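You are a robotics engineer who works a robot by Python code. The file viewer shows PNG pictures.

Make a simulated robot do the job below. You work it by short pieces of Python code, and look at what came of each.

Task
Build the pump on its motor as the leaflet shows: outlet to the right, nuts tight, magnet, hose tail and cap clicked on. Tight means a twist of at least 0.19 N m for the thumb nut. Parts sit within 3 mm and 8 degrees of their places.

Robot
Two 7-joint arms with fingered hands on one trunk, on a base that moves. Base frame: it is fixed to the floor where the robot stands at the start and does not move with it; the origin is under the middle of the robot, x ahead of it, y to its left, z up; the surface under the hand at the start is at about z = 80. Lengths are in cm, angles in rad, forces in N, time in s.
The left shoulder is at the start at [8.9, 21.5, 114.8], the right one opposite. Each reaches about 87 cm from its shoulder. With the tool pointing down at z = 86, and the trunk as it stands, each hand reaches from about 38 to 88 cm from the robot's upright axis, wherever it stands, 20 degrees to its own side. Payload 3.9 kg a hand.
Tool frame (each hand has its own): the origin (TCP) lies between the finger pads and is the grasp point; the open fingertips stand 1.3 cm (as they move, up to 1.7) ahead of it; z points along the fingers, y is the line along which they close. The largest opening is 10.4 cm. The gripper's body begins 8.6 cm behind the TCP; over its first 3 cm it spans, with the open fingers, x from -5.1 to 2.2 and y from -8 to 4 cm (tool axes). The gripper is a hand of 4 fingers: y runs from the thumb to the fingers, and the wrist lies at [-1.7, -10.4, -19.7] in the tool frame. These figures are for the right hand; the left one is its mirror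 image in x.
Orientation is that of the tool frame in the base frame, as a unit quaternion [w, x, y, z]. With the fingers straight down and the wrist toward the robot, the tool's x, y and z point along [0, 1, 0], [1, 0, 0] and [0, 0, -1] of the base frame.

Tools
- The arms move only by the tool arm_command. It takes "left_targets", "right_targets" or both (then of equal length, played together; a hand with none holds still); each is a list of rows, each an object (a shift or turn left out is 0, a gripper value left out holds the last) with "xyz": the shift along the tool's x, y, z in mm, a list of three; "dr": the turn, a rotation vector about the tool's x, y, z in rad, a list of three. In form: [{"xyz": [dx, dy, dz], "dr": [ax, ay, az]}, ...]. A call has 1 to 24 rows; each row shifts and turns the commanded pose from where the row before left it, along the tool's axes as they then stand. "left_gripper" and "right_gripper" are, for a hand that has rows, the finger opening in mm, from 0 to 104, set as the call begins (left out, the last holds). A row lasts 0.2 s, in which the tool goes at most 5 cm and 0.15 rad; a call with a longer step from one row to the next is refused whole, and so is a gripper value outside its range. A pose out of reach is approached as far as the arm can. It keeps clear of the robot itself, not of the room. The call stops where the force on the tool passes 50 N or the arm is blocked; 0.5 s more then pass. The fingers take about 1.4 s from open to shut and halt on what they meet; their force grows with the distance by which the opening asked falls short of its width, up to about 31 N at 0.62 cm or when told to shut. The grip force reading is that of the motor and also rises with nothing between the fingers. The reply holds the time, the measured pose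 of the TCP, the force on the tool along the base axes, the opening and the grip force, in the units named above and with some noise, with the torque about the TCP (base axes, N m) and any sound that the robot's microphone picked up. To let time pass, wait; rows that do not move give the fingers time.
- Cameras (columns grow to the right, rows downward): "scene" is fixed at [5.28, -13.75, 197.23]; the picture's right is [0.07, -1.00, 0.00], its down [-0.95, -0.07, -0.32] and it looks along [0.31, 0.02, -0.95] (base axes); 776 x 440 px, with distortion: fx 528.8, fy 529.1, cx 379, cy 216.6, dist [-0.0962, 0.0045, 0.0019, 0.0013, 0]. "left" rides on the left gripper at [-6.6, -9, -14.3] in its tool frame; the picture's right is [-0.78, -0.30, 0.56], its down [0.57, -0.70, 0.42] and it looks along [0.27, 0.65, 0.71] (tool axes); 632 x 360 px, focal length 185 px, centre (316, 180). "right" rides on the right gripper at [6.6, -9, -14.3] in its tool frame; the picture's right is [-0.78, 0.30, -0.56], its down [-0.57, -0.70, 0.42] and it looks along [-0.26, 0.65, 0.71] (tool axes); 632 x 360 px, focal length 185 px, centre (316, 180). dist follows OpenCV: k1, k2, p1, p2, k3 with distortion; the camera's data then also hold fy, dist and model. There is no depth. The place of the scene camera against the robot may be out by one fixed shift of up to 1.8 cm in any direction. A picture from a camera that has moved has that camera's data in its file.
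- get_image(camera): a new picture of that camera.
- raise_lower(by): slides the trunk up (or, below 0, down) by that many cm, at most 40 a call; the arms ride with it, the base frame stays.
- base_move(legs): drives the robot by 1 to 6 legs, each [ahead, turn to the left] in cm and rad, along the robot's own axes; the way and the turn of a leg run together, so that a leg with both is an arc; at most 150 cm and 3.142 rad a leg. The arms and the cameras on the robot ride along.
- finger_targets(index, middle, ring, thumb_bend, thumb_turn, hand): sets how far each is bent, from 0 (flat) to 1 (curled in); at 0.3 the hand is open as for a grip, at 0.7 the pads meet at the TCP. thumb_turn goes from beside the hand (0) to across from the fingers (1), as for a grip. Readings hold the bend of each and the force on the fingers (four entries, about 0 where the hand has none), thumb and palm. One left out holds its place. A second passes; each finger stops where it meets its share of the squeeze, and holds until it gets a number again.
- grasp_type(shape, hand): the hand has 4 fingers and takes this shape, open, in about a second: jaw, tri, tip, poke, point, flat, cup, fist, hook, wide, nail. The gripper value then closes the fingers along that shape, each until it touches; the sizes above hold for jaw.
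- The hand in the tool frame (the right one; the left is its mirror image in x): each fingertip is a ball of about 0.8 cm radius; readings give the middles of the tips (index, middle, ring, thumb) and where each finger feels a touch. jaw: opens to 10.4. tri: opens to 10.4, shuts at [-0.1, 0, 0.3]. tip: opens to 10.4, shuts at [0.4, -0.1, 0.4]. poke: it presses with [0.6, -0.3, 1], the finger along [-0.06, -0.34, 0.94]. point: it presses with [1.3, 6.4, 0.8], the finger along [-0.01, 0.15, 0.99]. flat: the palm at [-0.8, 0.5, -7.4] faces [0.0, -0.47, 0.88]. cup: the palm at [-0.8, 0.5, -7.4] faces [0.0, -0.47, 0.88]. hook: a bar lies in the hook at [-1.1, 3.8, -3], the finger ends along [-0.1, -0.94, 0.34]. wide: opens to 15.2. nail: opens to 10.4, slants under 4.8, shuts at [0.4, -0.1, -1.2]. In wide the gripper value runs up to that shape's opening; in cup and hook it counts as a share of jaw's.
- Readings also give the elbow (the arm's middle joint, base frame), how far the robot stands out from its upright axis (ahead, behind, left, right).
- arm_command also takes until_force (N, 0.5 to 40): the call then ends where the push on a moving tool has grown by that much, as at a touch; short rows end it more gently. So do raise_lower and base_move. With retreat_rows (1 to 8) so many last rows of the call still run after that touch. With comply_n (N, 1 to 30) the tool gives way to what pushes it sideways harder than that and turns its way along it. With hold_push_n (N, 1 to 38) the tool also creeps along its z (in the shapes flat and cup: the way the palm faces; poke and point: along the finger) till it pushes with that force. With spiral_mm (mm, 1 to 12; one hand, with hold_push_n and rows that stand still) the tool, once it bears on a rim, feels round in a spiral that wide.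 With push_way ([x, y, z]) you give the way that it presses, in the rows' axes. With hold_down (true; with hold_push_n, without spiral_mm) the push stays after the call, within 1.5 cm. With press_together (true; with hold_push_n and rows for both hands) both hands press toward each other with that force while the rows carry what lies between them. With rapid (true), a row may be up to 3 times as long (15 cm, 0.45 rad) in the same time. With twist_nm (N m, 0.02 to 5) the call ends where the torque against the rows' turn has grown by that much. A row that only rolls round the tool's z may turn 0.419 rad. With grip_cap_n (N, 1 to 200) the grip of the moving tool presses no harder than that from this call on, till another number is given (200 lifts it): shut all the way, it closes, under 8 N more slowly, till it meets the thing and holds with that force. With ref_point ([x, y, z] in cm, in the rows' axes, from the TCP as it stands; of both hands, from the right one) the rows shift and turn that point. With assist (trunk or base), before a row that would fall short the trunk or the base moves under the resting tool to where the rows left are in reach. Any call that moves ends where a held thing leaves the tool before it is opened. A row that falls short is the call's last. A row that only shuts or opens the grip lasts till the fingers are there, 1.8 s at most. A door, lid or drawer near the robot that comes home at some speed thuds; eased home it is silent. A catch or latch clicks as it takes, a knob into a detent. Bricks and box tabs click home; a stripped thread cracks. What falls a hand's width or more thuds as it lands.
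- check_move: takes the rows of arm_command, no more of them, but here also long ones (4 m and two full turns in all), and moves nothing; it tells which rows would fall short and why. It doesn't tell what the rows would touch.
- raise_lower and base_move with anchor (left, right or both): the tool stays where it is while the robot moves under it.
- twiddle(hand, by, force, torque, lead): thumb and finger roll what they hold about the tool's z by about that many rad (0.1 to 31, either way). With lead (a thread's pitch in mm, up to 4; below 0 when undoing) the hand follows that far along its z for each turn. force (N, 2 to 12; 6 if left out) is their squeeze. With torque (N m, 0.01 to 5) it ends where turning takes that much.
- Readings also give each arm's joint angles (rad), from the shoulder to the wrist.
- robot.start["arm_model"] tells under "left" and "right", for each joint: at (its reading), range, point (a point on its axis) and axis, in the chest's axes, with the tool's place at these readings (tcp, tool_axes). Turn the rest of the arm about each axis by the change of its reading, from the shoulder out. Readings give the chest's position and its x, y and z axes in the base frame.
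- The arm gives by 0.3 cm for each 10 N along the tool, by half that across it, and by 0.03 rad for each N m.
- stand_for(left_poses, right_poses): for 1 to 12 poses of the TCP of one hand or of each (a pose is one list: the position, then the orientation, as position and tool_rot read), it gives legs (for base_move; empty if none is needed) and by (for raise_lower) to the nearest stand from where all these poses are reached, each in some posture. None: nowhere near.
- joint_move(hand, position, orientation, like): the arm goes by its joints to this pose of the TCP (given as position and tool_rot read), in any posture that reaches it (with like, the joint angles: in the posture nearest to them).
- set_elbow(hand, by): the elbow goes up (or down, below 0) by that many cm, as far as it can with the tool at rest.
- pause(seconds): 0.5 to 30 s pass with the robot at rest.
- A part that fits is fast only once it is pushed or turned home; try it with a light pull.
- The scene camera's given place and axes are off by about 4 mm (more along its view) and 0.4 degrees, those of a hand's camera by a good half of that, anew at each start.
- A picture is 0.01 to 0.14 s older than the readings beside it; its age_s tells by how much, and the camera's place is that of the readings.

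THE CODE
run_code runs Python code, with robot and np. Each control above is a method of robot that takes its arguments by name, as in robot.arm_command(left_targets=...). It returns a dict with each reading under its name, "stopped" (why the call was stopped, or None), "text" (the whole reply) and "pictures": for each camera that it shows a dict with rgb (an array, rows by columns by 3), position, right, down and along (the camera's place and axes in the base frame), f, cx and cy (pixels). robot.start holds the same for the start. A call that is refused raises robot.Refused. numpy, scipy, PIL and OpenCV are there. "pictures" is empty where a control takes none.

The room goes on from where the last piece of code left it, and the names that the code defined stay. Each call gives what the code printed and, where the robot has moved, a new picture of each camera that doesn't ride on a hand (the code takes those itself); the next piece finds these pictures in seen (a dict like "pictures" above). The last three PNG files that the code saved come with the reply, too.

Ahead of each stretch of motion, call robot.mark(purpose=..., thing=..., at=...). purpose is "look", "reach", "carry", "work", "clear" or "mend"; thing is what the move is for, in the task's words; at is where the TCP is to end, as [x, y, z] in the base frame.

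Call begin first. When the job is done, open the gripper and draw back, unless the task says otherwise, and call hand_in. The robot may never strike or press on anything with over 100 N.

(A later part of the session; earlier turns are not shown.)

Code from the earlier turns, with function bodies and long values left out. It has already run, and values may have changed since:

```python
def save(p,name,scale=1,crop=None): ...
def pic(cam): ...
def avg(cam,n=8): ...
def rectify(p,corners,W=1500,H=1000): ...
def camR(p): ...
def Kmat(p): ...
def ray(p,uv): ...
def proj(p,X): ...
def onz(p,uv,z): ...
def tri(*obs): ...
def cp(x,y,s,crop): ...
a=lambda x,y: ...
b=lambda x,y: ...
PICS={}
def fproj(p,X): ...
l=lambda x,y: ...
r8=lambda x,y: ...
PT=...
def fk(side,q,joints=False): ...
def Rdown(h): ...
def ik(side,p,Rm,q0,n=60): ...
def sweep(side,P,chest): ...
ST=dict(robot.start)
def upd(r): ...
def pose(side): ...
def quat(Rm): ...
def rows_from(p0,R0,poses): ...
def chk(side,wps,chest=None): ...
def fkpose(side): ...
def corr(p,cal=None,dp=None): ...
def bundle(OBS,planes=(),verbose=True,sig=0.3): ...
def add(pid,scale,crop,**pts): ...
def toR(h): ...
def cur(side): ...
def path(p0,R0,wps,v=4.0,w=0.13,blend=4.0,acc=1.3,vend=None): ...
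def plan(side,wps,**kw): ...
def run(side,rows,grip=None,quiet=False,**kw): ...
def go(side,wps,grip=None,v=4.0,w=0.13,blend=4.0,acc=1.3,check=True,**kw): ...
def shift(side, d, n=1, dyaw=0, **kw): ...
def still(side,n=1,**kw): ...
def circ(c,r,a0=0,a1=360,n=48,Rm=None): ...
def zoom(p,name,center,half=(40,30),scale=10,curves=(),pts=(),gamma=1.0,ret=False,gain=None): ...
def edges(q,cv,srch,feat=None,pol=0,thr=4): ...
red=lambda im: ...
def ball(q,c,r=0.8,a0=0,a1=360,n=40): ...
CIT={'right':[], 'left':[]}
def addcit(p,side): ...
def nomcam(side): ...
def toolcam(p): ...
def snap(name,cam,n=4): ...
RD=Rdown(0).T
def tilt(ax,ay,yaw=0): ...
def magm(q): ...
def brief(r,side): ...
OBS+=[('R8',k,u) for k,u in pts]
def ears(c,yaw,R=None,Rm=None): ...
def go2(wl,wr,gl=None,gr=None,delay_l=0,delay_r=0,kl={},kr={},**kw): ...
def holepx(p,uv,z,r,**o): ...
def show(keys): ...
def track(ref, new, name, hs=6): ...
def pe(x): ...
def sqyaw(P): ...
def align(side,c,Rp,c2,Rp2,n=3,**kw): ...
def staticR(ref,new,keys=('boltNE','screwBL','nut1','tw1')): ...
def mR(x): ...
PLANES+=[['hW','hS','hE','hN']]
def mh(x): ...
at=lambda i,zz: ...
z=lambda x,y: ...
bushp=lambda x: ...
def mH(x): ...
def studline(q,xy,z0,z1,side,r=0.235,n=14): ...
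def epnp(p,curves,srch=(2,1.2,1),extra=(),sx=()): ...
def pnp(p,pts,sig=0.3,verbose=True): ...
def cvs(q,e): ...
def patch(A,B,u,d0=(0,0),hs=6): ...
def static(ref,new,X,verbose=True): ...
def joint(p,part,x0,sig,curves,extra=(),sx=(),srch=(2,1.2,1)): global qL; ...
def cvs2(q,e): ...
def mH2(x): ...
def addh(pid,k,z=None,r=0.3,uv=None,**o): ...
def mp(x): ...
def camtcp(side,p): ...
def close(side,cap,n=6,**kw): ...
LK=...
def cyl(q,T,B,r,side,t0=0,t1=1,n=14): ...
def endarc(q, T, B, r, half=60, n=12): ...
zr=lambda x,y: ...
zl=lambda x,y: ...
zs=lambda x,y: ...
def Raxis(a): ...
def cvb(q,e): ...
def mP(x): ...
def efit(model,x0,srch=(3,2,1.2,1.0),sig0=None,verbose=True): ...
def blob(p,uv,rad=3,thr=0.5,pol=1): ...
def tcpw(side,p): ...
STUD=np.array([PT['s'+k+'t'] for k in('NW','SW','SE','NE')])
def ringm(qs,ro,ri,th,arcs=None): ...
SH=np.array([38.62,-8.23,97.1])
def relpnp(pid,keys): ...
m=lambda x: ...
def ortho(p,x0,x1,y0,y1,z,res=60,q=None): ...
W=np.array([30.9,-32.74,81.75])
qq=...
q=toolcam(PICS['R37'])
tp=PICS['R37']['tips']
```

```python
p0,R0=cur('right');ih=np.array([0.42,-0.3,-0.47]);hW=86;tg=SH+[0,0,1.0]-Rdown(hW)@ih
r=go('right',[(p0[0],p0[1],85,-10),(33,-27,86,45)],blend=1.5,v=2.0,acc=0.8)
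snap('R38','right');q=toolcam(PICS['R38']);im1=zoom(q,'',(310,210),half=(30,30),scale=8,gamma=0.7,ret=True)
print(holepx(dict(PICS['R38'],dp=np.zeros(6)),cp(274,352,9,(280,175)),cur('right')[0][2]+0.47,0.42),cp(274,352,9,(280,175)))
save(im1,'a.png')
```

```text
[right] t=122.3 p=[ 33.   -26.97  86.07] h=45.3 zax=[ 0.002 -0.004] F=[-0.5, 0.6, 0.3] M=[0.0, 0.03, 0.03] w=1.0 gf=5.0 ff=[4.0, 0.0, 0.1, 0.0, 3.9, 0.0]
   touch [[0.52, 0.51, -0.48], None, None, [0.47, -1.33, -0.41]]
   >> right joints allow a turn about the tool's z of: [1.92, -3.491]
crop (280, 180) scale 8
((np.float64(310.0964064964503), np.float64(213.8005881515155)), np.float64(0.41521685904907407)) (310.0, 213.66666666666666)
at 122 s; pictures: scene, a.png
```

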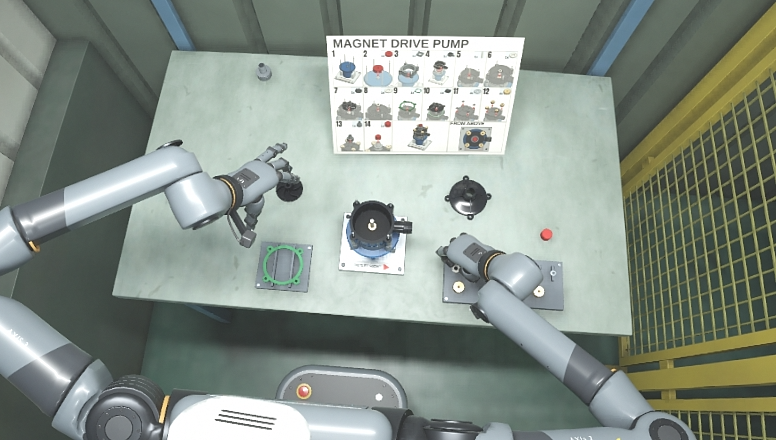

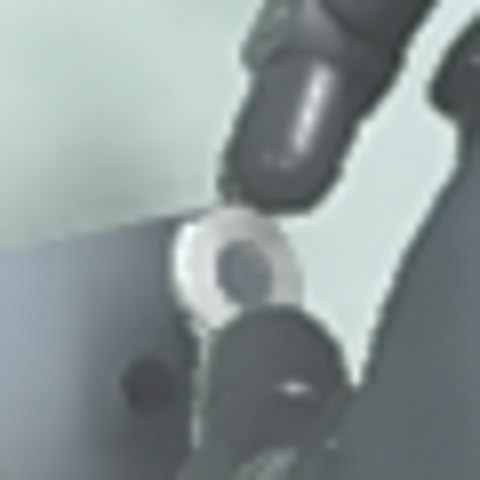

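```python
go('right',[(34,-25,101,70),(tg[0],tg[1],102,hW),(tg[0],tg[1],tg[2],hW)],blend=3,v=3.0,acc=0.8)
snap('R39','right');snap('L26','left');snap('S16','scene')
save(np.hstack([zoom(PICS['R39'],'',(300,216),half=(30,25),scale=10,gamma=0.6,ret=True),zoom(PICS['L26'],'',(425,103),half=(20,25),scale=10,gamma=0.6,ret=True),zoom(PICS['S16'],'',(372,220),half=(10,10),scale=25,gamma=0.6,ret=True)]),'a.png')
```

```text
[right] t=125.7 p=[39.04 -7.97 97.51] h=86.2 zax=[-0.002  0.001] F=[-1.0, -0.4, 0.9] M=[-0.01, 0.0, 0.0] w=0.99 gf=5.1 ff=[4.0, 0.0, 0.0, 0.0, 3.8, 0.0]
   touch [[0.5, 0.45, -0.5], None, None, [0.57, -1.34, -0.38]]
   >> right joints allow a turn about the tool's z of: [2.967, -2.967]
crop (270, 191) scale 10
crop (405, 78) scale 10
crop (362, 210) scale 25
at 126 s; pictures: scene, a.png
```

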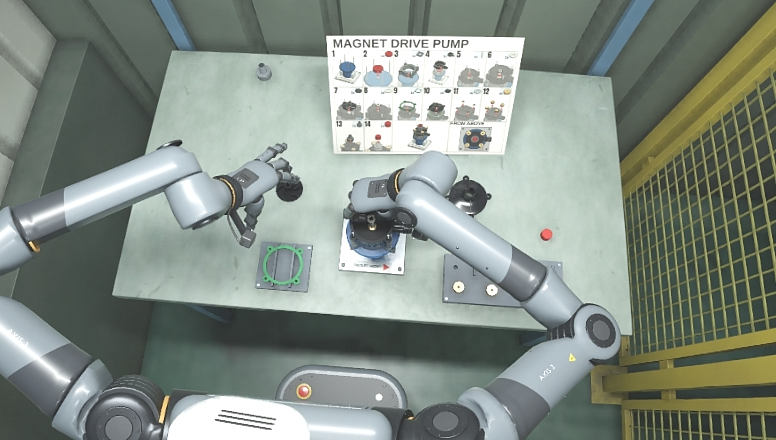

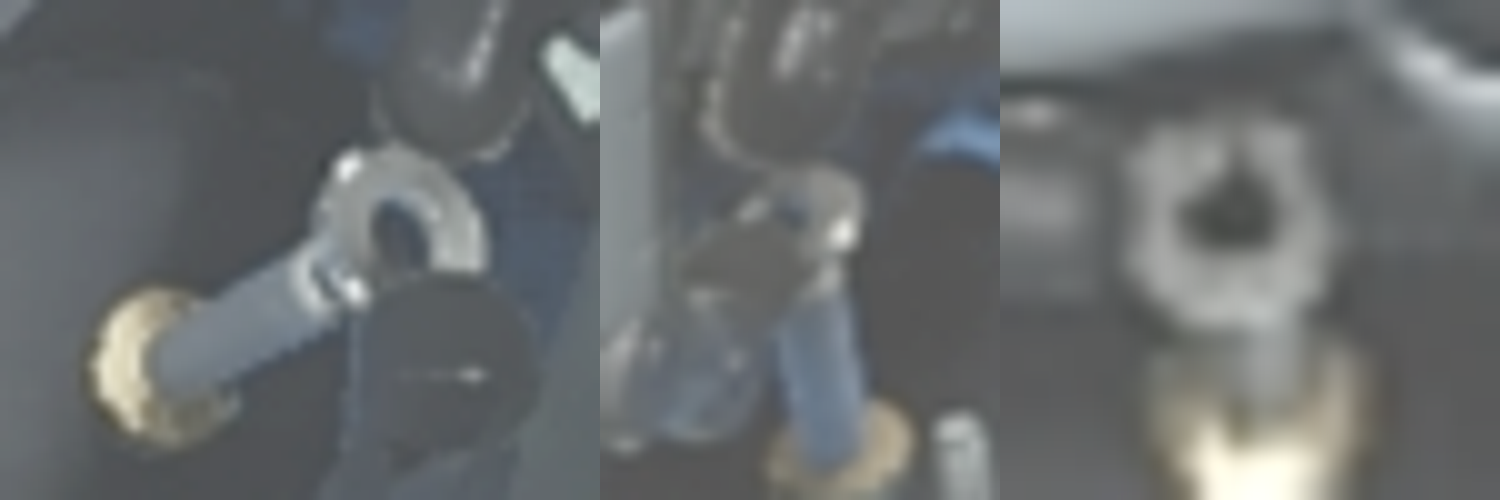

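```python
qL0=static('L15','L25',LK);qS0=corr(PICS['S15']);B2=PT['bush2']
ul=blob(qL0,fproj(qL0,SH)[0],6);us=blob(qS0,fproj(qS0,SH)[0],2,0.6);SH,e=tri((qL0,ul),(qS0,us));print('shaft top',SH,e,B2)
qL=static('L15','L26',LK);qS=corr(PICS['S16']);ZH=96.62
def cvb(q,e): return [(circ(B2,0.89,100,290,n=24),{}),(studline(q,STUD[1],97.2,98.5,1),{}),(studline(q,STUD[1],97.2,98.5,-1),{}),(studline(q,STUD[2],97.2,98.5,1),{}),(studline(q,STUD[2],97.2,98.5,-1),{}),(circ([*B2[:2],ZH],3.97,90,200,n=30),{'thr':2}),(cyl(q,SH,B2,0.4,1,0.15,0.8),{'thr':2}),(cyl(q,SH,B2,0.4,-1,0.15,0.8),{'thr':2}),(circ(SH,0.38,170,290,10),{})]
qR,cv0=epnp(PICS['R39'],cvb)
c,e=tri((qR,cp(402,237,10,(270,191))),(qS,cp(1232-1000,212,25,(362,210))),(qL,cp(790-600,212,10,(405,78))));print(c,e)
def wm(x,ro=0.86,ri=0.44,th=0.15):
    Rm=tilt(x[3],x[4]);n=Rm[:,2]*th/2;c=x[:3]
    return [(qR,circ(c+n,ro,-25,85,16,Rm),{}),(qR,circ(c-n,ro,130,235,16,Rm),{}),(qR,circ(c-n,ri,0,115,10,Rm),{}),(qR,circ(c+n,ri,170,250,10,Rm),{}),(qS,circ(c,ri*0.95,0,350,20,Rm),{}),(qS,circ(c,ro,130,230,10,Rm),{}),(qL,circ(c+n,ro,-130,-60,10,Rm),{}),(qL,circ(c-n,ro,150,200,8,Rm),{})]
x=efit(wm,[*c,0.06,0],sig0=[.2,.2,.2,.1,.1],srch=(1.5,1));XW=x;cv=wm(x)
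save(np.hstack([zoom(PICS['R39'],'',(300,216),half=(27,22),scale=13,gamma=0.6,ret=True,curves=[k[1] for k in cv[:4]]+cv0),zoom(qL,'',(425,103),half=(14,22),scale=13,gamma=0.6,ret=True,curves=[k[1] for k in cv[6:]]+[circ(SH,.4)]),zoom(PICS['S16'],'',(372,220),half=(8,11),scale=26,gamma=0.6,ret=True,curves=[k[1] for k in cv[4:6]]+[circ(SH,.4,n=16)])]),'a.png')
```

```text
static n 17 [ 0.01  -0.004 -0.   ] [ 0.153  0.02  -0.056]
shaft top [38.597 -8.201 97.126] [0.028 0.028] [38.695 -8.258 93.611]
static n 13 [ 0.02   0.011 -0.005] [ 0.082  0.195 -0.18 ]
fit [ 0.071 -0.131  0.034 -0.003 -0.001  0.001] sd [0.034 0.033 0.043 0.002 0.002 0.002] med px 0.19 n [24, 6, 13, 0, 4, 28, 14, 11, 6]
[38.669 -8.171 98.312] [0.03  0.084 0.08 ]
fit [38.69  -8.112 98.198  0.015 -0.052] sd [0.014 0.018 0.019 0.037 0.035] med px 0.19 n [13, 13, 9, 10, 20, 10, 9, 8]
crop (273, 194) scale 13
crop (411, 81) scale 13
crop (364, 209) scale 26
at 126 s; pictures: a.png
```

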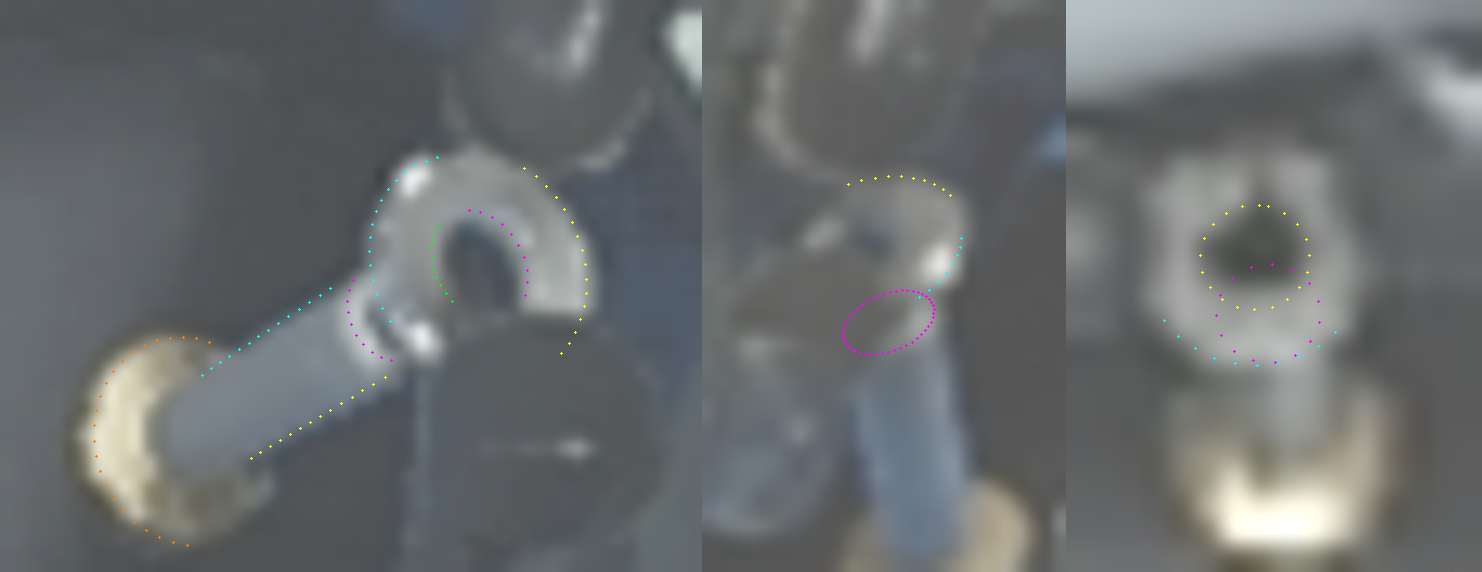

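```python
shift('right',[-0.07,-0.11,-0.7],n=2)
snap('R40','right');snap('L27','left');snap('S17','scene')
qL=static('L15','L27',LK);qS=corr(PICS['S17'])
def part(x):
    T=x[5:8];o={'thr':2}
    return wm(x[:5])+[(qR,cyl(qR,T,B2,0.4,1,0.3,0.8),o),(qR,cyl(qR,T,B2,0.4,-1,0.25,0.8),o),(qL,cyl(qL,T,B2,0.4,1,0.2,0.7),o),(qL,cyl(qL,T,B2,0.4,-1,0.3,0.7),o),(qL0,circ(T,0.41,n=20),{}),(qS0,circ(T,0.41,n=12),{})]
def jointR(p,part,x0,sig,curves,srch=(2,1.2,1)):
    n=len(x0)
    def mm(x):
        global qR
        qR=corr(p,None,x[n:n+6]);return part(x[:n])+[(qR,c_,o) for c_,o in curves(qR,None)]
    x=efit(mm,np.r_[x0,p.get('dp',np.zeros(6))],sig0=list(sig)+[.08]*3+[.002]*3,srch=srch);p['dp']=x[n:n+6]
    return x[:n],mm(x)
cvc=lambda q,e:[cvb(q,e)[i] for i in(0,1,2,5)]
qR,_=epnp(PICS['R40'],cvc,srch=(3,2,1.2))
x,cv=jointR(PICS['R40'],part,[38.62,-8.22,97.5,0.02,-0.03,*SH],[.2,.2,.2,.1,.1,.1,.1,.1],cvc);XW=x
save(np.hstack([zoom(PICS['R40'],'',(302,214),half=(24,20),scale=14,gamma=0.6,ret=True,curves=[k[1] for k in cv if k[0] is qR]),zoom(qL,'',(425,106),half=(14,20),scale=14,gamma=0.6,ret=True,curves=[k[1] for k in cv if k[0] is qL]),zoom(PICS['S17'],'',(372,221),half=(8,10),scale=28,gamma=0.6,ret=True,curves=[k[1] for k in cv if k[0] is qS])]),'a.png')
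```

```text
[right] t=126.3 p=[38.96 -8.05 96.82] h=86.1 zax=[-0.004  0.004] F=[-0.4, -0.1, -1.1] M=[0.01, -0.02, 0.01] w=0.99 gf=5.1 ff=[3.9, 0.0, 0.0, 0.0, 3.8, 0.0]
   touch [[0.47, 0.55, -0.5], None, None, [0.54, -1.35, -0.35]]
   >> right joints allow a turn about the tool's z of: [2.967, -2.967]
static n 12 [0.013 0.022 0.007] [ 0.089  0.251 -0.038]
fit [ 0.152 -0.053  0.005 -0.001 -0.003  0.002] sd [0.034 0.034 0.05  0.002 0.002 0.002] med px 0.19 n [24, 10, 4, 30]
fit [38.682 -8.275 97.554 -0.027 -0.09  38.633 -8.239 97.091  0.167 -0.069 -0.041 -0.001 -0.003  0.003] sd [0.017 0.022 0.023 0.04  0.036 0.018 0.024 0.041 0.035 0.036 0.05  0.002 0.002 0.002] med px 0.18 n [14, 16, 9, 6, 15, 10, 10, 8, 14, 14, 14, 12, 20, 11, 24, 11, 4, 30]
crop (278, 194) scale 14
crop (411, 86) scale 14
crop (364, 211) scale 28
at 126 s; pictures: scene, a.png
```

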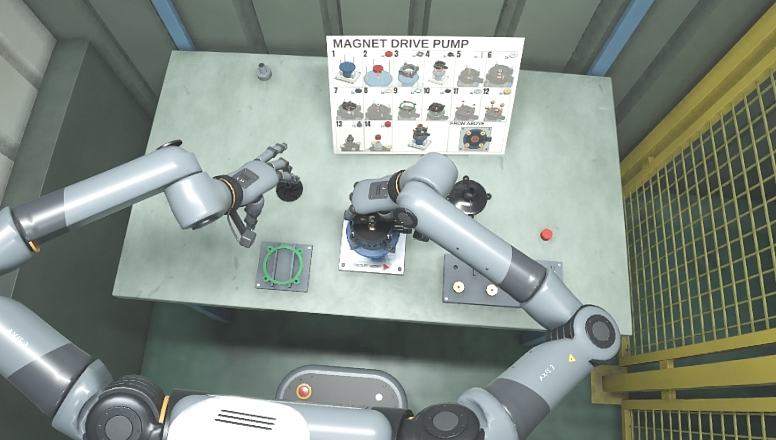

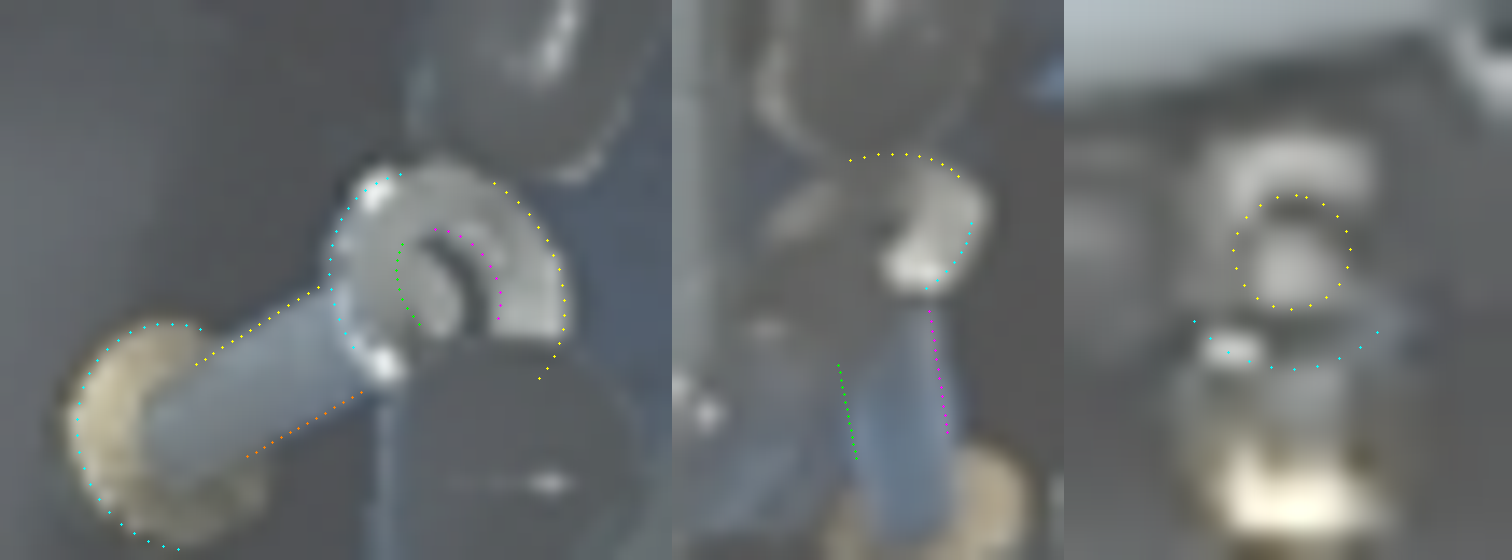

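```python
p0,R0=cur('right');p1=p0+[-0.04,0.03,-0.15]
r=run('right',rows_from(p0,R0,[(p1-[0,0,d],R0) for d in (0,0.12,0.24,0.36,0.48,0.6)]),until_force=2)
snap('R41','right');snap('L28','left')
save(np.hstack([zoom(PICS['R41'],'',(302,214),half=(24,20),scale=12,gamma=0.6,ret=True),zoom(PICS['L28'],'',(425,106),half=(14,20),scale=12,gamma=0.6,ret=True)]),'a.png')
```

```text
[right] t=127.9 p=[38.96 -8.08 96.19] h=86.1 zax=[-0.002  0.002] F=[0.2, -0.5, 1.1] M=[0.03, 0.0, -0.02] w=1.08 gf=5.4 ff=[4.9, 0.0, 0.0, 0.1, 4.9, 0.0]
   touch [[0.53, 0.51, -0.53], None, None, [0.51, -1.28, -0.37]]
   >> right joints allow a turn about the tool's z of: [2.967, -2.967]
crop (278, 194) scale 12
crop (411, 86) scale 12
at 128 s; pictures: scene, a.png
```

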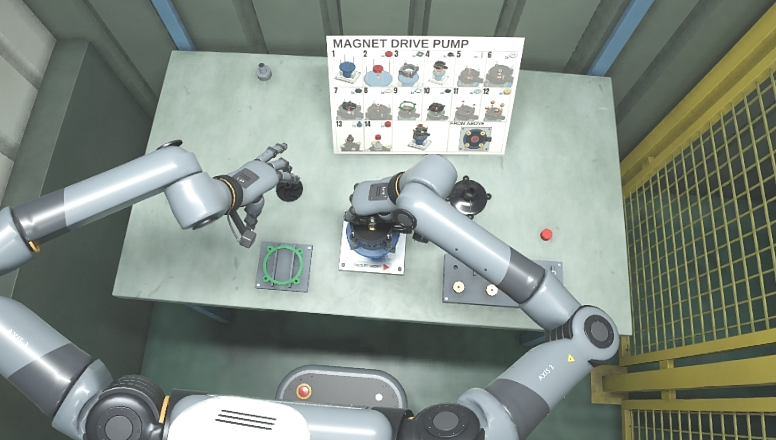

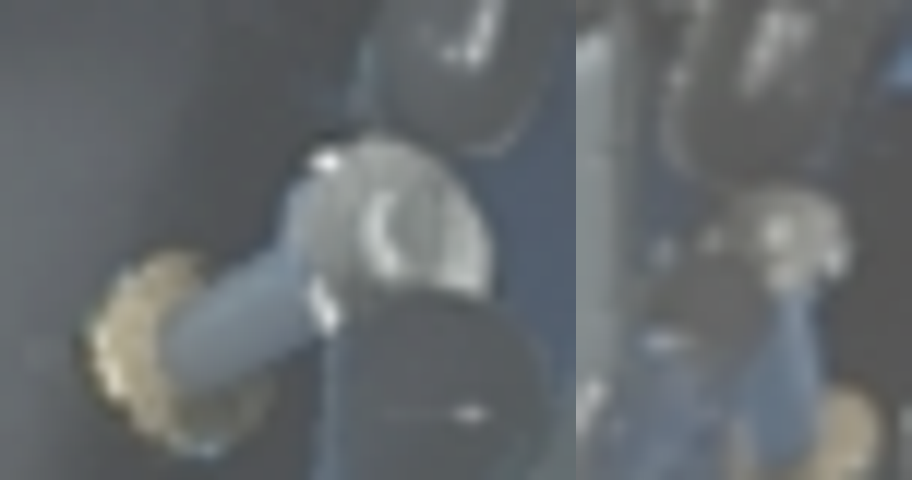

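```python
r=shift('right',[0,0,-0.45],n=3,until_force=2)
snap('R42','right');snap('L29','left')
save(np.hstack([zoom(PICS['R42'],'',(302,214),half=(24,20),scale=12,gamma=0.6,ret=True),zoom(PICS['L29'],'',(425,106),half=(14,20),scale=12,gamma=0.6,ret=True)]),'a.png')
```

```text
[right] t=129.0 p=[38.98 -8.08 95.68] h=86.3 zax=[-0.002  0.002] F=[0.2, -0.3, 0.6] M=[-0.02, -0.01, 0.02] w=1.08 gf=5.3 ff=[4.9, 0.0, 0.0, 0.0, 4.8, 0.1]
   touch [[0.51, 0.51, -0.52], None, None, [0.48, -1.31, -0.37]]
   >> right joints allow a turn about the tool's z of: [2.967, -2.967]
crop (278, 194) scale 12
crop (411, 86) scale 12
at 129 s; pictures: scene, a.png
```

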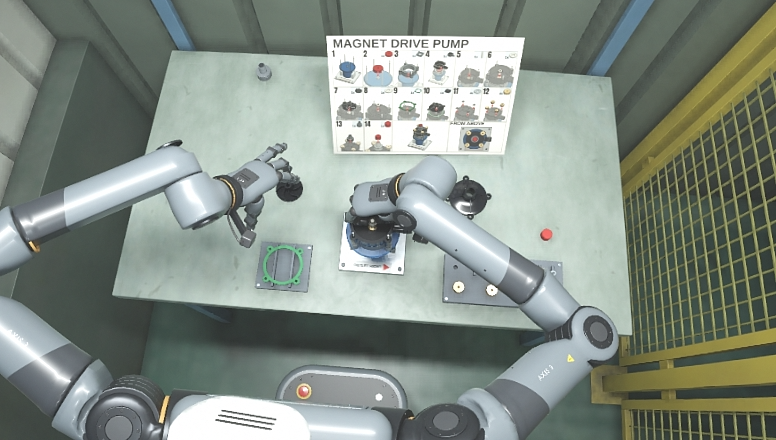

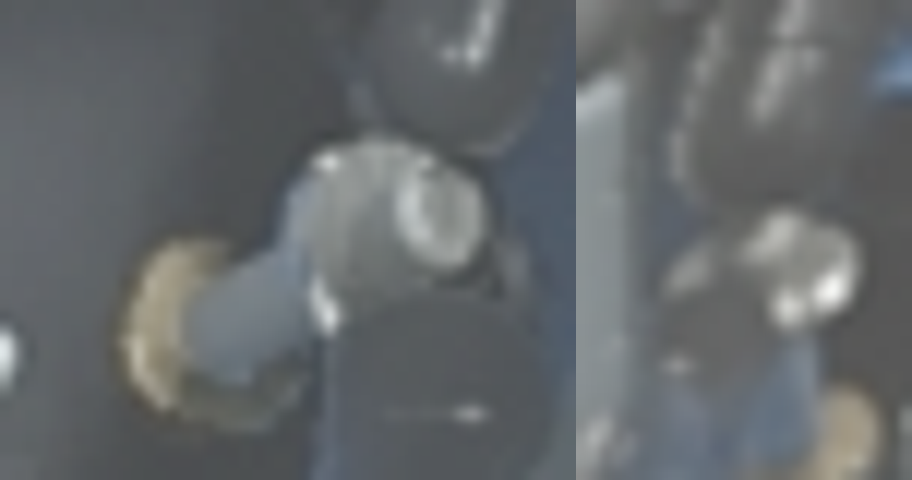

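```python
robot.mark(purpose='clear',thing='thrust washer',at=[38,-29,98])
still('right',1,grip=19)
p0,R0=cur('right')
go('right',[(p0[0],p0[1],104,86),(38.5,-22,104,60),(38,-29,99,30)],blend=3)
snap('R43','right');snap('L30','left');snap('S18','scene')
imp=PT['imp']
save(np.hstack([zoom(PICS['L30'],'',(428,114),half=(16,16),scale=14,gamma=0.6,ret=True),zoom(PICS['S18'],'',(372,223),half=(8,8),scale=28,gamma=0.6,ret=True),zoom(PICS['L30'],'',imp-[0,0,1.3],half=(16,16),scale=14,gain=(15,100),ret=True)]),'a.png')
save(np.hstack([zoom(PICS['L5'],'',imp-[0,0,1.3],half=(24,20),scale=14,gain=(15,110),ret=True),zoom(PICS['R10'],'',imp-[0,0,1.3],half=(20,20),scale=14,gain=(15,110),ret=True)]),'b.png')
```

```text
[right] t=130.3 p=[38.99 -8.09 95.75] h=86.2 zax=[-0.001  0.004] F=[0.21, -0.29, 0.38] M=[0.04, 0.04, 0.0] w=2.04 gf=0.0 ff=[1.2, 0.1, 0.0, 0.0, 0.1, 0.0]
   touch [[1.16, 3.52, -0.89], None, None, None]
   >> right joints allow a turn about the tool's z of: [2.967, -2.967]
[right] t=133.1 p=[ 37.89 -28.92  99.02] h=29.7 zax=[-0.004  0.002] F=[-0.5, 0.3, -0.4] M=[0.02, -0.01, 0.03] w=1.97 gf=0.0 ff=[0.0, 0.0, 0.0, 0.0, 0.0, 0.1]
   >> right joints allow a turn about the tool's z of: [2.269, -3.491]
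crop (412, 98) scale 14
crop (364, 215) scale 28
crop (318, 212) scale 14
crop (357, 44) scale 14
crop (196, 34) scale 14
at 133 s; pictures: scene, a.png, b.png
```

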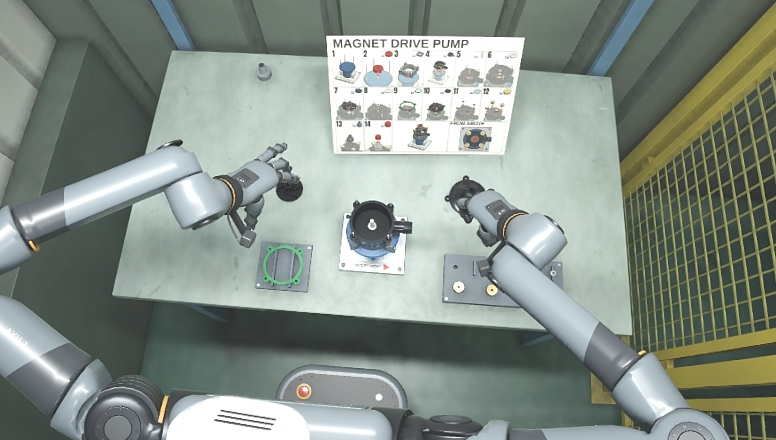

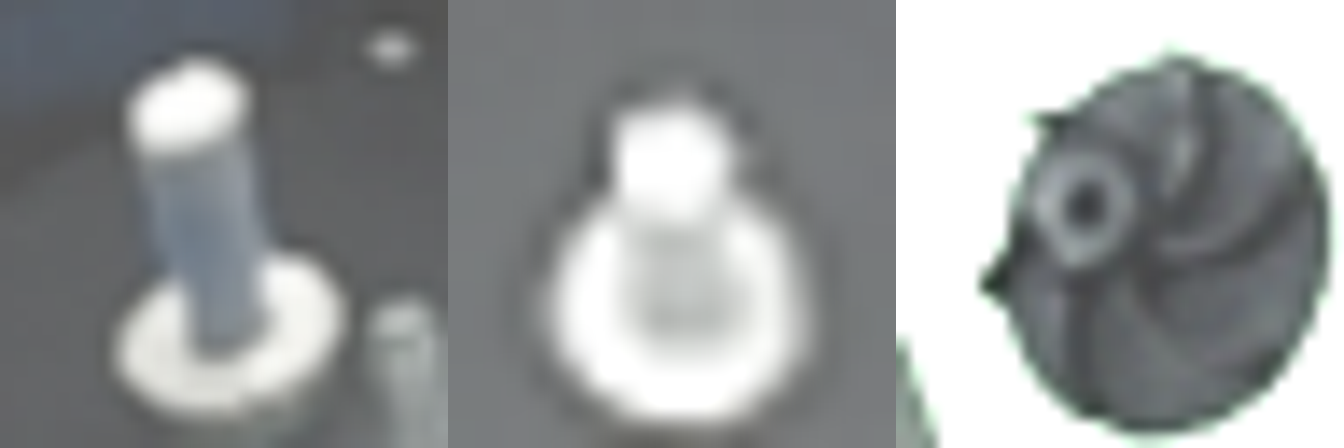

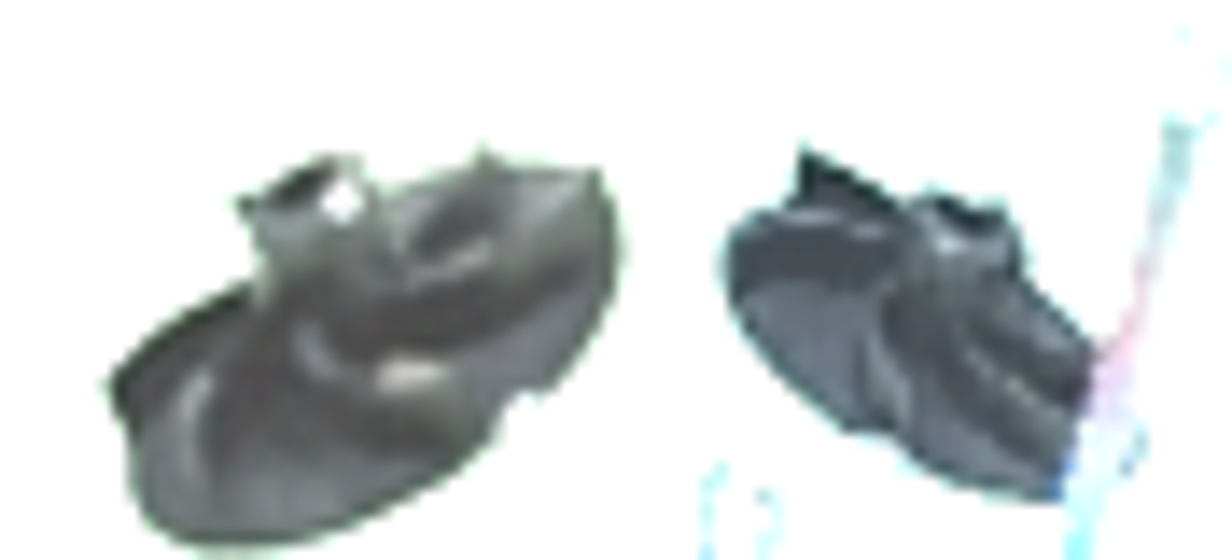

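```python
qL=static('L15','L30',LK);q5=corr(PICS['L5']);q10=corr(PICS['R10']);qS=corr(PICS['S6'])
print('vane',tri((q5,cp(112,385,14,(357,44))),(q10,cp(805-672,150,14,(196,34))),(qL,cp(985-896,283,14,(318,212)))))
IM,e=tri((q5,cp(298,185,14,(357,44))),(q10,cp(968-672,215,14,(196,34))),(qL,cp(1085-896,203,14,(318,212))),(qS,a(736,271)));print('hub',IM,e)
def mi(x):
    c=[x[0],x[1],x[2]];return [(qL,circ(c,x[3],170,330,16),{}),(qS,circ(c,x[3],130,330,24),{}),(q5,circ(c,x[3],150,220,12),{}),(qL,circ([x[0],x[1],IM[2]],x[4]),{'thr':2}),(qL,circ([x[0],x[1],IM[2]],x[5]),{'thr':2})]
x=efit(mi,[IM[0],IM[1],80.2,3.1,0.88,0.42],sig0=[.1,.1,.3,.3,.2,.1],srch=(2,1.2,1));XI=x
```

```text
static n 16 [ 0.018  0.004 -0.006] [ 0.302  0.283 -0.138]
vane (array([50.865, 15.515, 82.117]), array([0.561, 1.356, 1.211]))
hub [50.9   13.032 82.693] [0.095 0.012 0.083 0.05 ]
fit [50.875 13.002 80.188  3.256  0.893  0.372] sd [0.016 0.015 0.042 0.023 0.018 0.015] med px 0.1 n [16, 24, 11, 48, 48]
at 133 s; pictures: none, as the robot has not moved
```

```python
def oncyl(q,uv,c,R):
    o,v=ray(q,uv);A=v[:2]@v[:2];B=2*v[:2]@(o[:2]-c[:2]);C=(o[:2]-c[:2])@(o[:2]-c[:2])-R*R;D=B*B-4*A*C
    return [(o+v*(-B+s*np.sqrt(max(D,0)))/(2*A)).round(2) for s in(-1,1)]
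for q_,uv in((q5,cp(112,385,14,(357,44))),(q10,cp(805-672,150,14,(196,34))),(qL,cp(985-896,283,14,(318,212))),(qL,cp(1038-896,122,14,(318,212))),(q5,cp(883,68,7,(265,40))),(qS,a(690,235))): print(oncyl(q_,uv,XI,3.15))
```

```text
[array([50.67, 16.15, 82.55]), array([52.97, 15.36, 81.1 ])]
[array([47.85, 12.12, 83.96]), array([49.88, 15.99, 81.19])]
[array([47.93, 14.11, 88.36]), array([53.14, 15.2 , 80.62])]
[array([47.93, 11.88, 89.22]), array([53.98, 12.46, 80.5 ])]
[array([47.8 , 12.31, 84.12]), array([52.1 , 10.1 , 81.35])]
[array([47.78, 12.42, 93.69]), array([52.88, 15.43, 81.15])]
at 133 s; pictures: none, as the robot has not moved
```

```python
robot.mark(purpose='reach',thing='impeller',at=[50.9,12.9,82.7])
r=upd(robot.grasp_type(shape='tri',hand='left'))
tg=np.r_[XI[:2],0]-Rdown(0)@np.array([0.1,-0.1,0])
go('left',[(tg[0],tg[1],92,0),(tg[0],tg[1],85.5,0)],grip=32,grip_cap_n=12)
print(ST['left_fingertips'])
snap('L31','left');q=toolcam(PICS['L31']);tp=PICS['L31']['tips']
zoom(q,'a.png',(330,222),half=(45,42),scale=9,gain=(15,140),curves=[ball(q,tp[i],0.7) for i in(0,1,3)])
for k,r_ in(('boltSW',.45),('boltSE',.45),('boltNE',.45),('gNE',.27),('gSE',.27),('gscrewNE',.33),('screwBL',.33),('nut1',.24),('nut2',.25),('nut3',.25),('tw2',.4)): addh('R43',k,r=r_)
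bundle(OBS,PLANES,verbose=False)
```

```text
[left] t=136.1 p=[51.11 12.93 85.43] h=-0.0 zax=[ 0.005 -0.002] F=[-1.0, -0.2, -0.6] M=[0.01, -0.03, 0.03] w=3.24 gf=0.0 ff=[0.1, 0.0, 0.0, 0.1, 0.1, 0.0]
   >> left joints allow a turn about the tool's z of: [0.349, -2.269]
[[-0.95, 2.36, 0.31], [1.08, 2.42, 0.4], [3.0, -0.63, -5.39], [0.03, -2.49, 0.35]]
a.png crop (285, 180) scale 9
boltSW [0.4 1.3] 0.48; boltSE [-0.5  1.4] 0.46; boltNE [-0.2  1.2] 0.44; gNE [-0.6  1.3] 0.23; gSE [-1.4  0.2] 0.34; gscrewNE [-0.3 -0.2] 0.3; screwBL [-1.4  1.7] 0.34; nut1 [-1.6  1.6] 0.22; nut2 [-1.3  0.9] 0.2; nut3 [-1.4  0.9] 0.24; tw2 [ 0.6 -0.8] 0.45;
at 136 s; pictures: scene, a.png
```

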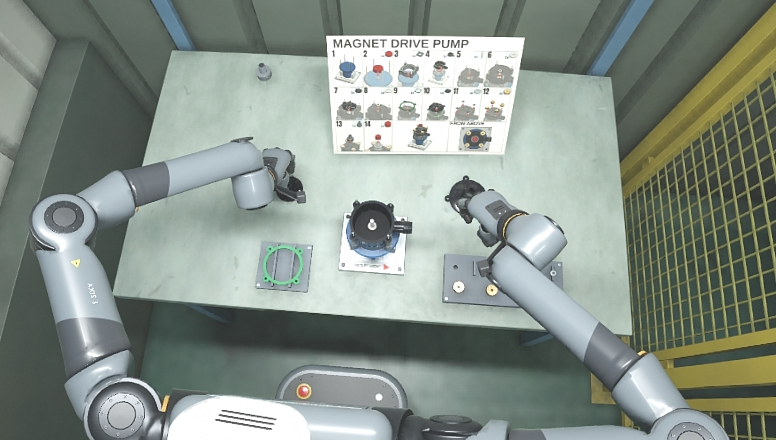

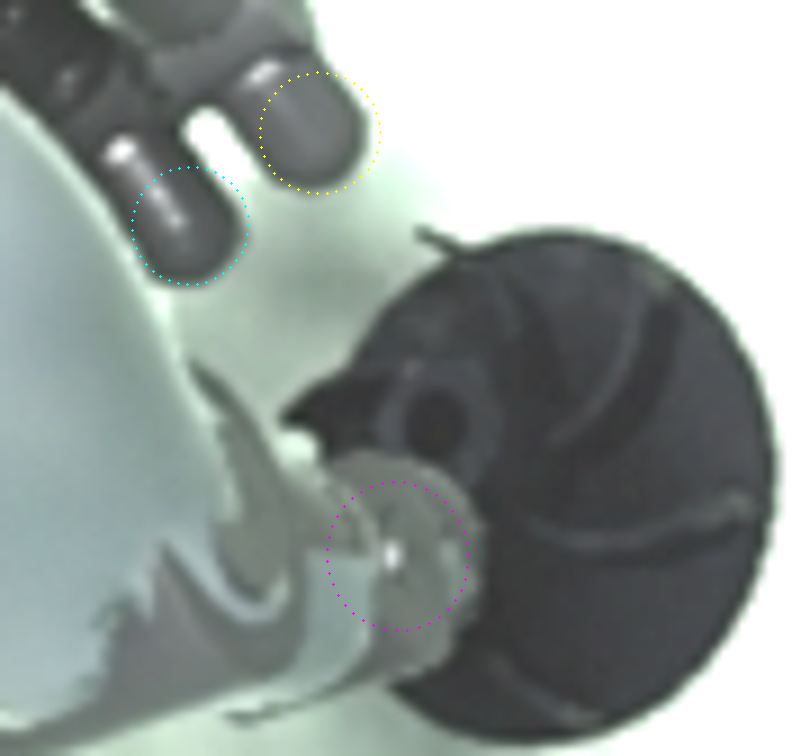

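```python
def register(pid,keys,add_obs=True):
    OBS[:]=[o for o in OBS if o[0]!=pid];p=PICS[pid];p['dp']=np.zeros(6)
    for it in range(3):
        pts=[]
        for k,r_ in keys:
            u0=fproj(corr(p),PT[k])[0]
            if 6<u0[0]<626 and 6<u0[1]<354:
                q=corr(p);x=efit(lambda x:[(q,circ([x[0],x[1],PT[k][2]],r_,0,345,24),{})],PT[k][:2],sig0=[.3,.3],srch=(2,1) if it==0 else (1.2,),verbose=False)
                pts.append((k,tuple(fproj(q,[*x,PT[k][2]])[0])))
        pnp(p,pts,verbose=(it==2))
    if add_obs: OBS.extend([(pid,k,u) for k,u in pts])
    return corr(p)
RKEY=[('boltSW',.46),('boltSE',.46),('boltNE',.46),('gNE',.27),('gSE',.27),('gscrewNE',.33),('screwBL',.33),('nut1',.24),('nut2',.25),('nut3',.25),('tw2',.4)]
register('R43',RKEY);bundle(OBS,PLANES,verbose=False)
hb=onz(q,cp(437,421,9,(285,180)),2.73);print(hb)
pc,Rc=cur('left');d=Rc@np.array([hb[0]-0.1,hb[1]+0.1,0]);p1=pc+[d[0],d[1],-1.2]
r=run('left',rows_from(pc,Rc,[(p1-[0,0,k],Rc) for k in (0,0.6,1.0,1.3,1.6)]),until_force=2,grip=28)
close('left',12)
snap('L32','left');q=toolcam(PICS['L32'])
zoom(q,'a.png',(328,216),half=(45,42),scale=8,gain=(15,140))
```

```text
pnp [ 0.096 -0.053 -0.009] [-6.594  0.012  2.877] res [-0.4  0.1 -0.2 -0.1 -0.2  0.  -0.  -0.3  0.1 -0.1  0.9  0.6 -0.3 -0.   0.   0.   0.2  0.1  0.5 -0.   0.2 -0.3]
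[ 0.005 -0.281  2.73 ]
[left] t=138.3 p=[50.81 12.78 82.76] h=0.0 zax=[ 0.005 -0.003] F=[-0.2, -0.1, 0.1] M=[0.02, -0.03, 0.02] w=2.69 gf=0.1 ff=[0.4, 0.1, 0.0, 0.0, 0.1, 0.0]
   touch [[-0.86, 2.33, 1.35], None, None, None]
   >> left joints allow a turn about the tool's z of: [0.349, -2.094] | stopped in row 5 (left hand): the force on the tool changed by as much as was asked; the commanded pose now lies on the row's line, as far along as the tool got
[left] t=139.4 p=[50.81 12.74 82.73] h=-0.0 zax=[ 0.005 -0.003] F=[0.3, -0.41, 0.81] M=[0.02, -0.02, 0.01] w=0.84 gf=12.1 ff=[2.1, 1.5, 0.0, 0.1, 3.1, 0.0]
   touch [[-0.4, 0.5, 0.59], [0.59, 0.69, 0.44], None, [0.07, -0.83, 0.37]]
   >> left joints allow a turn about the tool's z of: [0.349, -2.094]
   tips [[-0.72, 1.02, 0.36], [1.1, 1.15, 0.46], [3.0, -0.63, -5.39], [-0.06, -1.5, 0.28]]
a.png crop (283, 174) scale 8
at 139 s; pictures: scene, a.png
```

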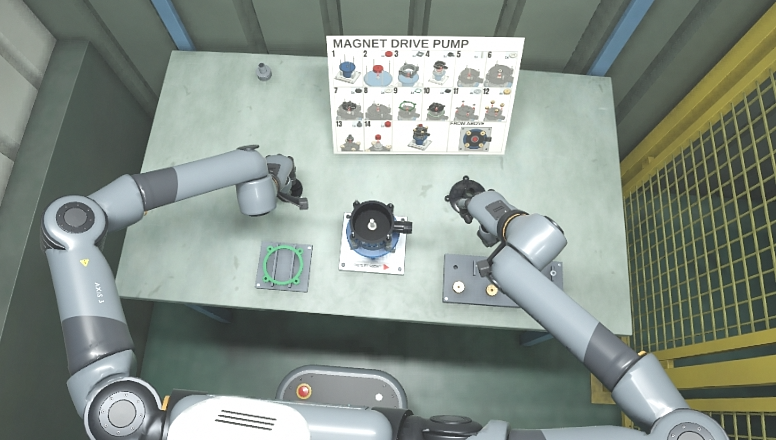

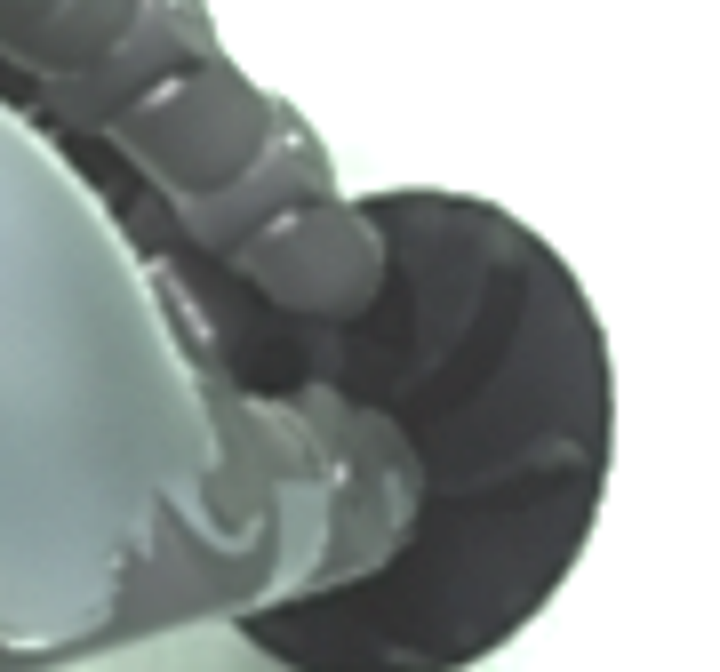

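```python
SH=np.array([38.62,-8.225,97.1])
p0,R0=cur('left');ih=np.array([0.1,0.03,0.05]);tg=SH+[0,0,2.65+1.0]-Rdown(0)@ih
robot.mark(purpose='carry',thing='impeller',at=[tg[0],tg[1],96.5])
r=run('left',[{'xyz':[0,0,0]}]*2+[{'xyz':[0,0,-3]},{'xyz':[0,0,-7]}])
if min(ST['left_finger forces'][0],ST['left_finger forces'][4])>1.5:
    go('left',[(p0[0],p0[1],95,0),(43,2,103.5,0),(tg[0],tg[1],103.8,0),(tg[0],tg[1],tg[2],0)],blend=3,v=3.2,acc=0.8)
snap('L33','left');snap('R44','right');snap('S19','scene')
save(np.hstack([zoom(PICS['L33'],'',(340,225),half=(55,55),scale=6,gamma=0.6,ret=True),zoom(PICS['R44'],'',(215,75),half=(55,55),scale=6,gamma=0.6,ret=True)]),'a.png')
```

```text
[left] t=140.6 p=[50.81 12.79 83.66] h=-0.0 zax=[ 0.004 -0.002] F=[-0.3, -0.6, -1.1] M=[-0.05, 0.01, 0.01] w=0.75 gf=12.5 ff=[6.5, 5.6, 0.1, 0.1, 12.4, 0.0]
   touch [[-0.56, 0.64, 0.38], [0.74, 0.72, 0.43], None, [0.12, -0.8, 0.37]]
   >> left joints allow a turn about the tool's z of: [0.349, -2.269]
[left] t=144.3 p=[ 38.72  -8.34 100.83] h=-0.1 zax=[-0.001  0.004] F=[0.0, 0.4, -1.0] M=[-0.01, -0.01, 0.02] w=0.74 gf=11.7 ff=[6.7, 5.3, 0.0, 0.0, 11.5, 0.0]
   touch [[-0.46, 0.62, 0.4], [0.67, 0.79, 0.42], None, [-0.01, -0.86, 0.37]]
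   >> left joints allow a turn about the tool's z of: [1.047, -5.585]
crop (285, 170) scale 6
crop (160, 20) scale 6
at 144 s; pictures: scene, a.png
```

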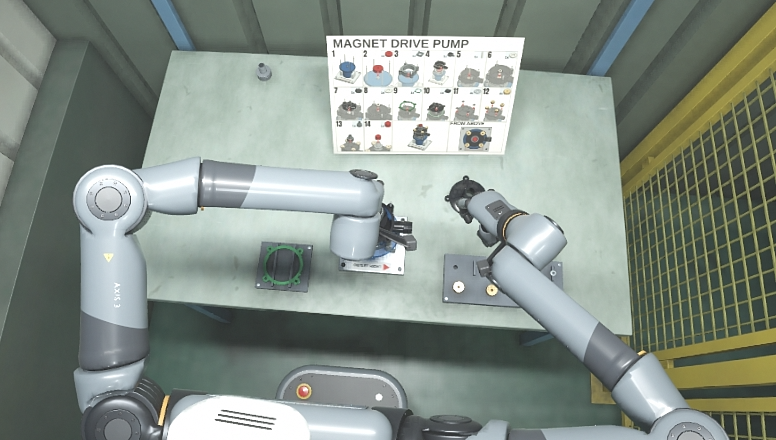

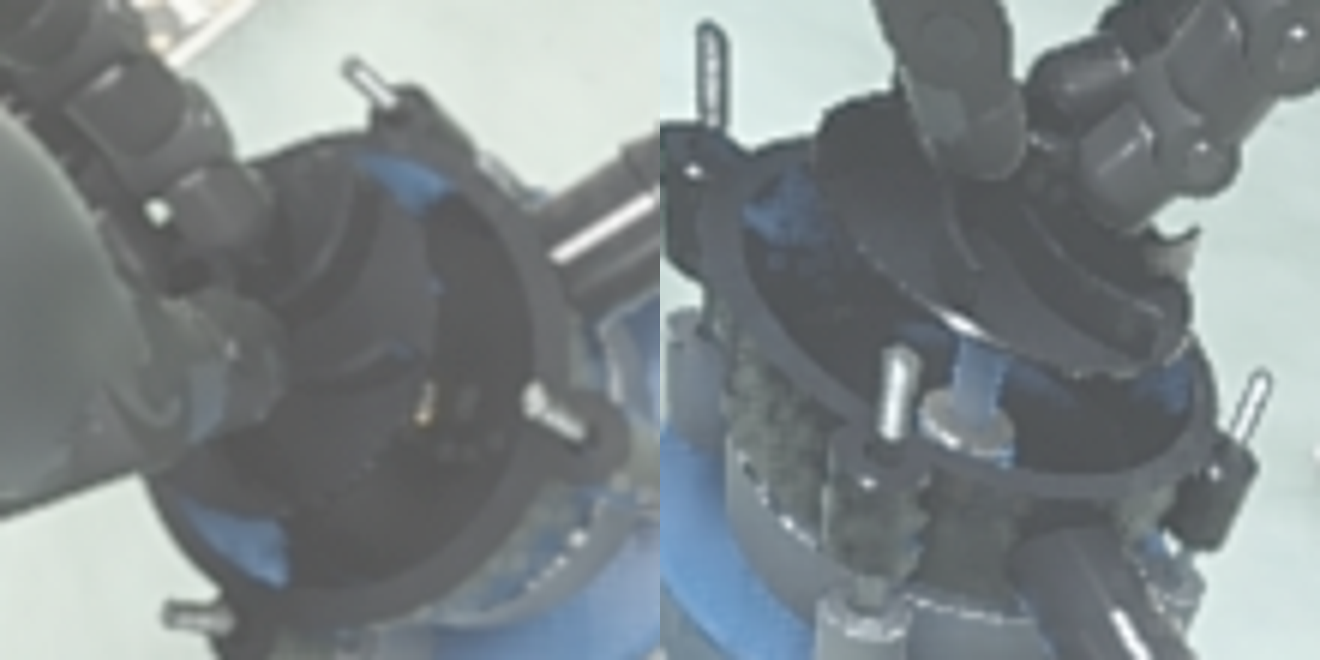

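```python
# disc size from the picture taken on the table
q=toolcam(PICS['L31']);zt=85.43-80.06
def md(x): return [(q,circ([x[0],x[1],zt-x[3]],x[2],-20,40,16,RD),{}),(q,circ([x[0],x[1],zt],x[2],-170,-70,30,RD),{}),(q,circ([x[0],x[1],zt-x[4]],x[5],0,350,24,RD),{'thr':1.5})]
xd=efit(md,[hb[0],hb[1],3.2,0.25,2.65,0.42],sig0=[.2,.2,.2,.1,.1,.05],srch=(2,1.2,1))
snap('L33','left',16);snap('R44','right',16)
RK2=['boltNE','boltSE','boltSW','screwBL','nut1','nut2','gscrewNE','gNE','gSE','gSW','leafBL','leafTR',[82.8,23.9,82],[70,-8,92],[73,-15,97]]
qR=static('R43','R44',RK2)
z=lambda x,y:cp(x,y,6,(285,170))
qL=pnp(PICS['L33'],[('sNEt',z(353,69)),('sSEt',z(537,397)),('sSWt',z(174,615))])
def cvh(q,e): return [(circ([*B2[:2],ZH],3.97,-200,-30,n=50),{'thr':1})]+[(studline(q,STUD[i],97.0,98.4,s_,r=0.25,n=8),{}) for i in(1,2,3) for s_ in(1,-1)]
qL,_=epnp(PICS['L33'],cvh)
RI,TI,HI=xd[2],xd[3],xd[4]
def mI(x):
    Rm=tilt(x[3],x[4]);c=x[:3];n=Rm[:,2];o={'thr':1}
    return [(qL,circ(c,RI,-175,-60,40,Rm),o),(qL,circ(c+n*TI,RI,-35,-5,10,Rm),o),(qL,circ(c+n*HI,xd[5],-60,120,16,Rm),o),(qR,circ(c,RI,160,300,40,Rm),o),(qR,circ(c+n*TI,RI,120,150,10,Rm),o)]
c0=onz(qL,z(192,281),100.8)-[0,0,HI];print(c0)
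x=efit(mI,[*c0,0,0],sig0=[.3,.3,.3,.05,.05],srch=(3,2,1.2,1));XI2=x;cv=mI(x)
save(np.hstack([zoom(PICS['L33'],'',(340,228),half=(45,50),scale=8,gain=(25,90),ret=True,curves=[k[1] for k in cv[:3]]+[k[0] for k in cvh(qL,0)]),zoom(qR,'',(218,65),half=(48,50),scale=8,gain=(25,110),ret=True,curves=[k[1] for k in cv[3:]]+[cyl(qR,SH,B2,.4,1,.5,.9),cyl(qR,SH,B2,.4,-1,.5,.9)],pts=list(STUD))]),'a.png')
```

```text
fit [ 0.083 -0.283  3.24   0.263  2.573  0.44 ] sd [0.023 0.021 0.026 0.073 0.049 0.011] med px 0.08 n [14, 30, 23]
static n 9 [-0.02   0.001  0.018] [ 2.52  -1.772 -1.42 ]
pnp [ 0.    -0.032 -0.019] [-1.354 -0.276 -1.253] res [ 0.  -0.2  0.2  0.8 -0.3 -0.4]
fit [-0.008 -0.06   0.004 -0.002 -0.    -0.002] sd [0.036 0.037 0.042 0.002 0.002 0.002] med px 0.16 n [45, 6, 7, 8, 0, 4, 7]
[38.985 -8.175 98.227]
fit [39.062 -8.035 98.128  0.014 -0.005] sd [0.016 0.017 0.024 0.007 0.008] med px 0.17 n [36, 10, 15, 28, 9]
crop (295, 178) scale 8
crop (170, 15) scale 8
at 144 s; pictures: a.png
```

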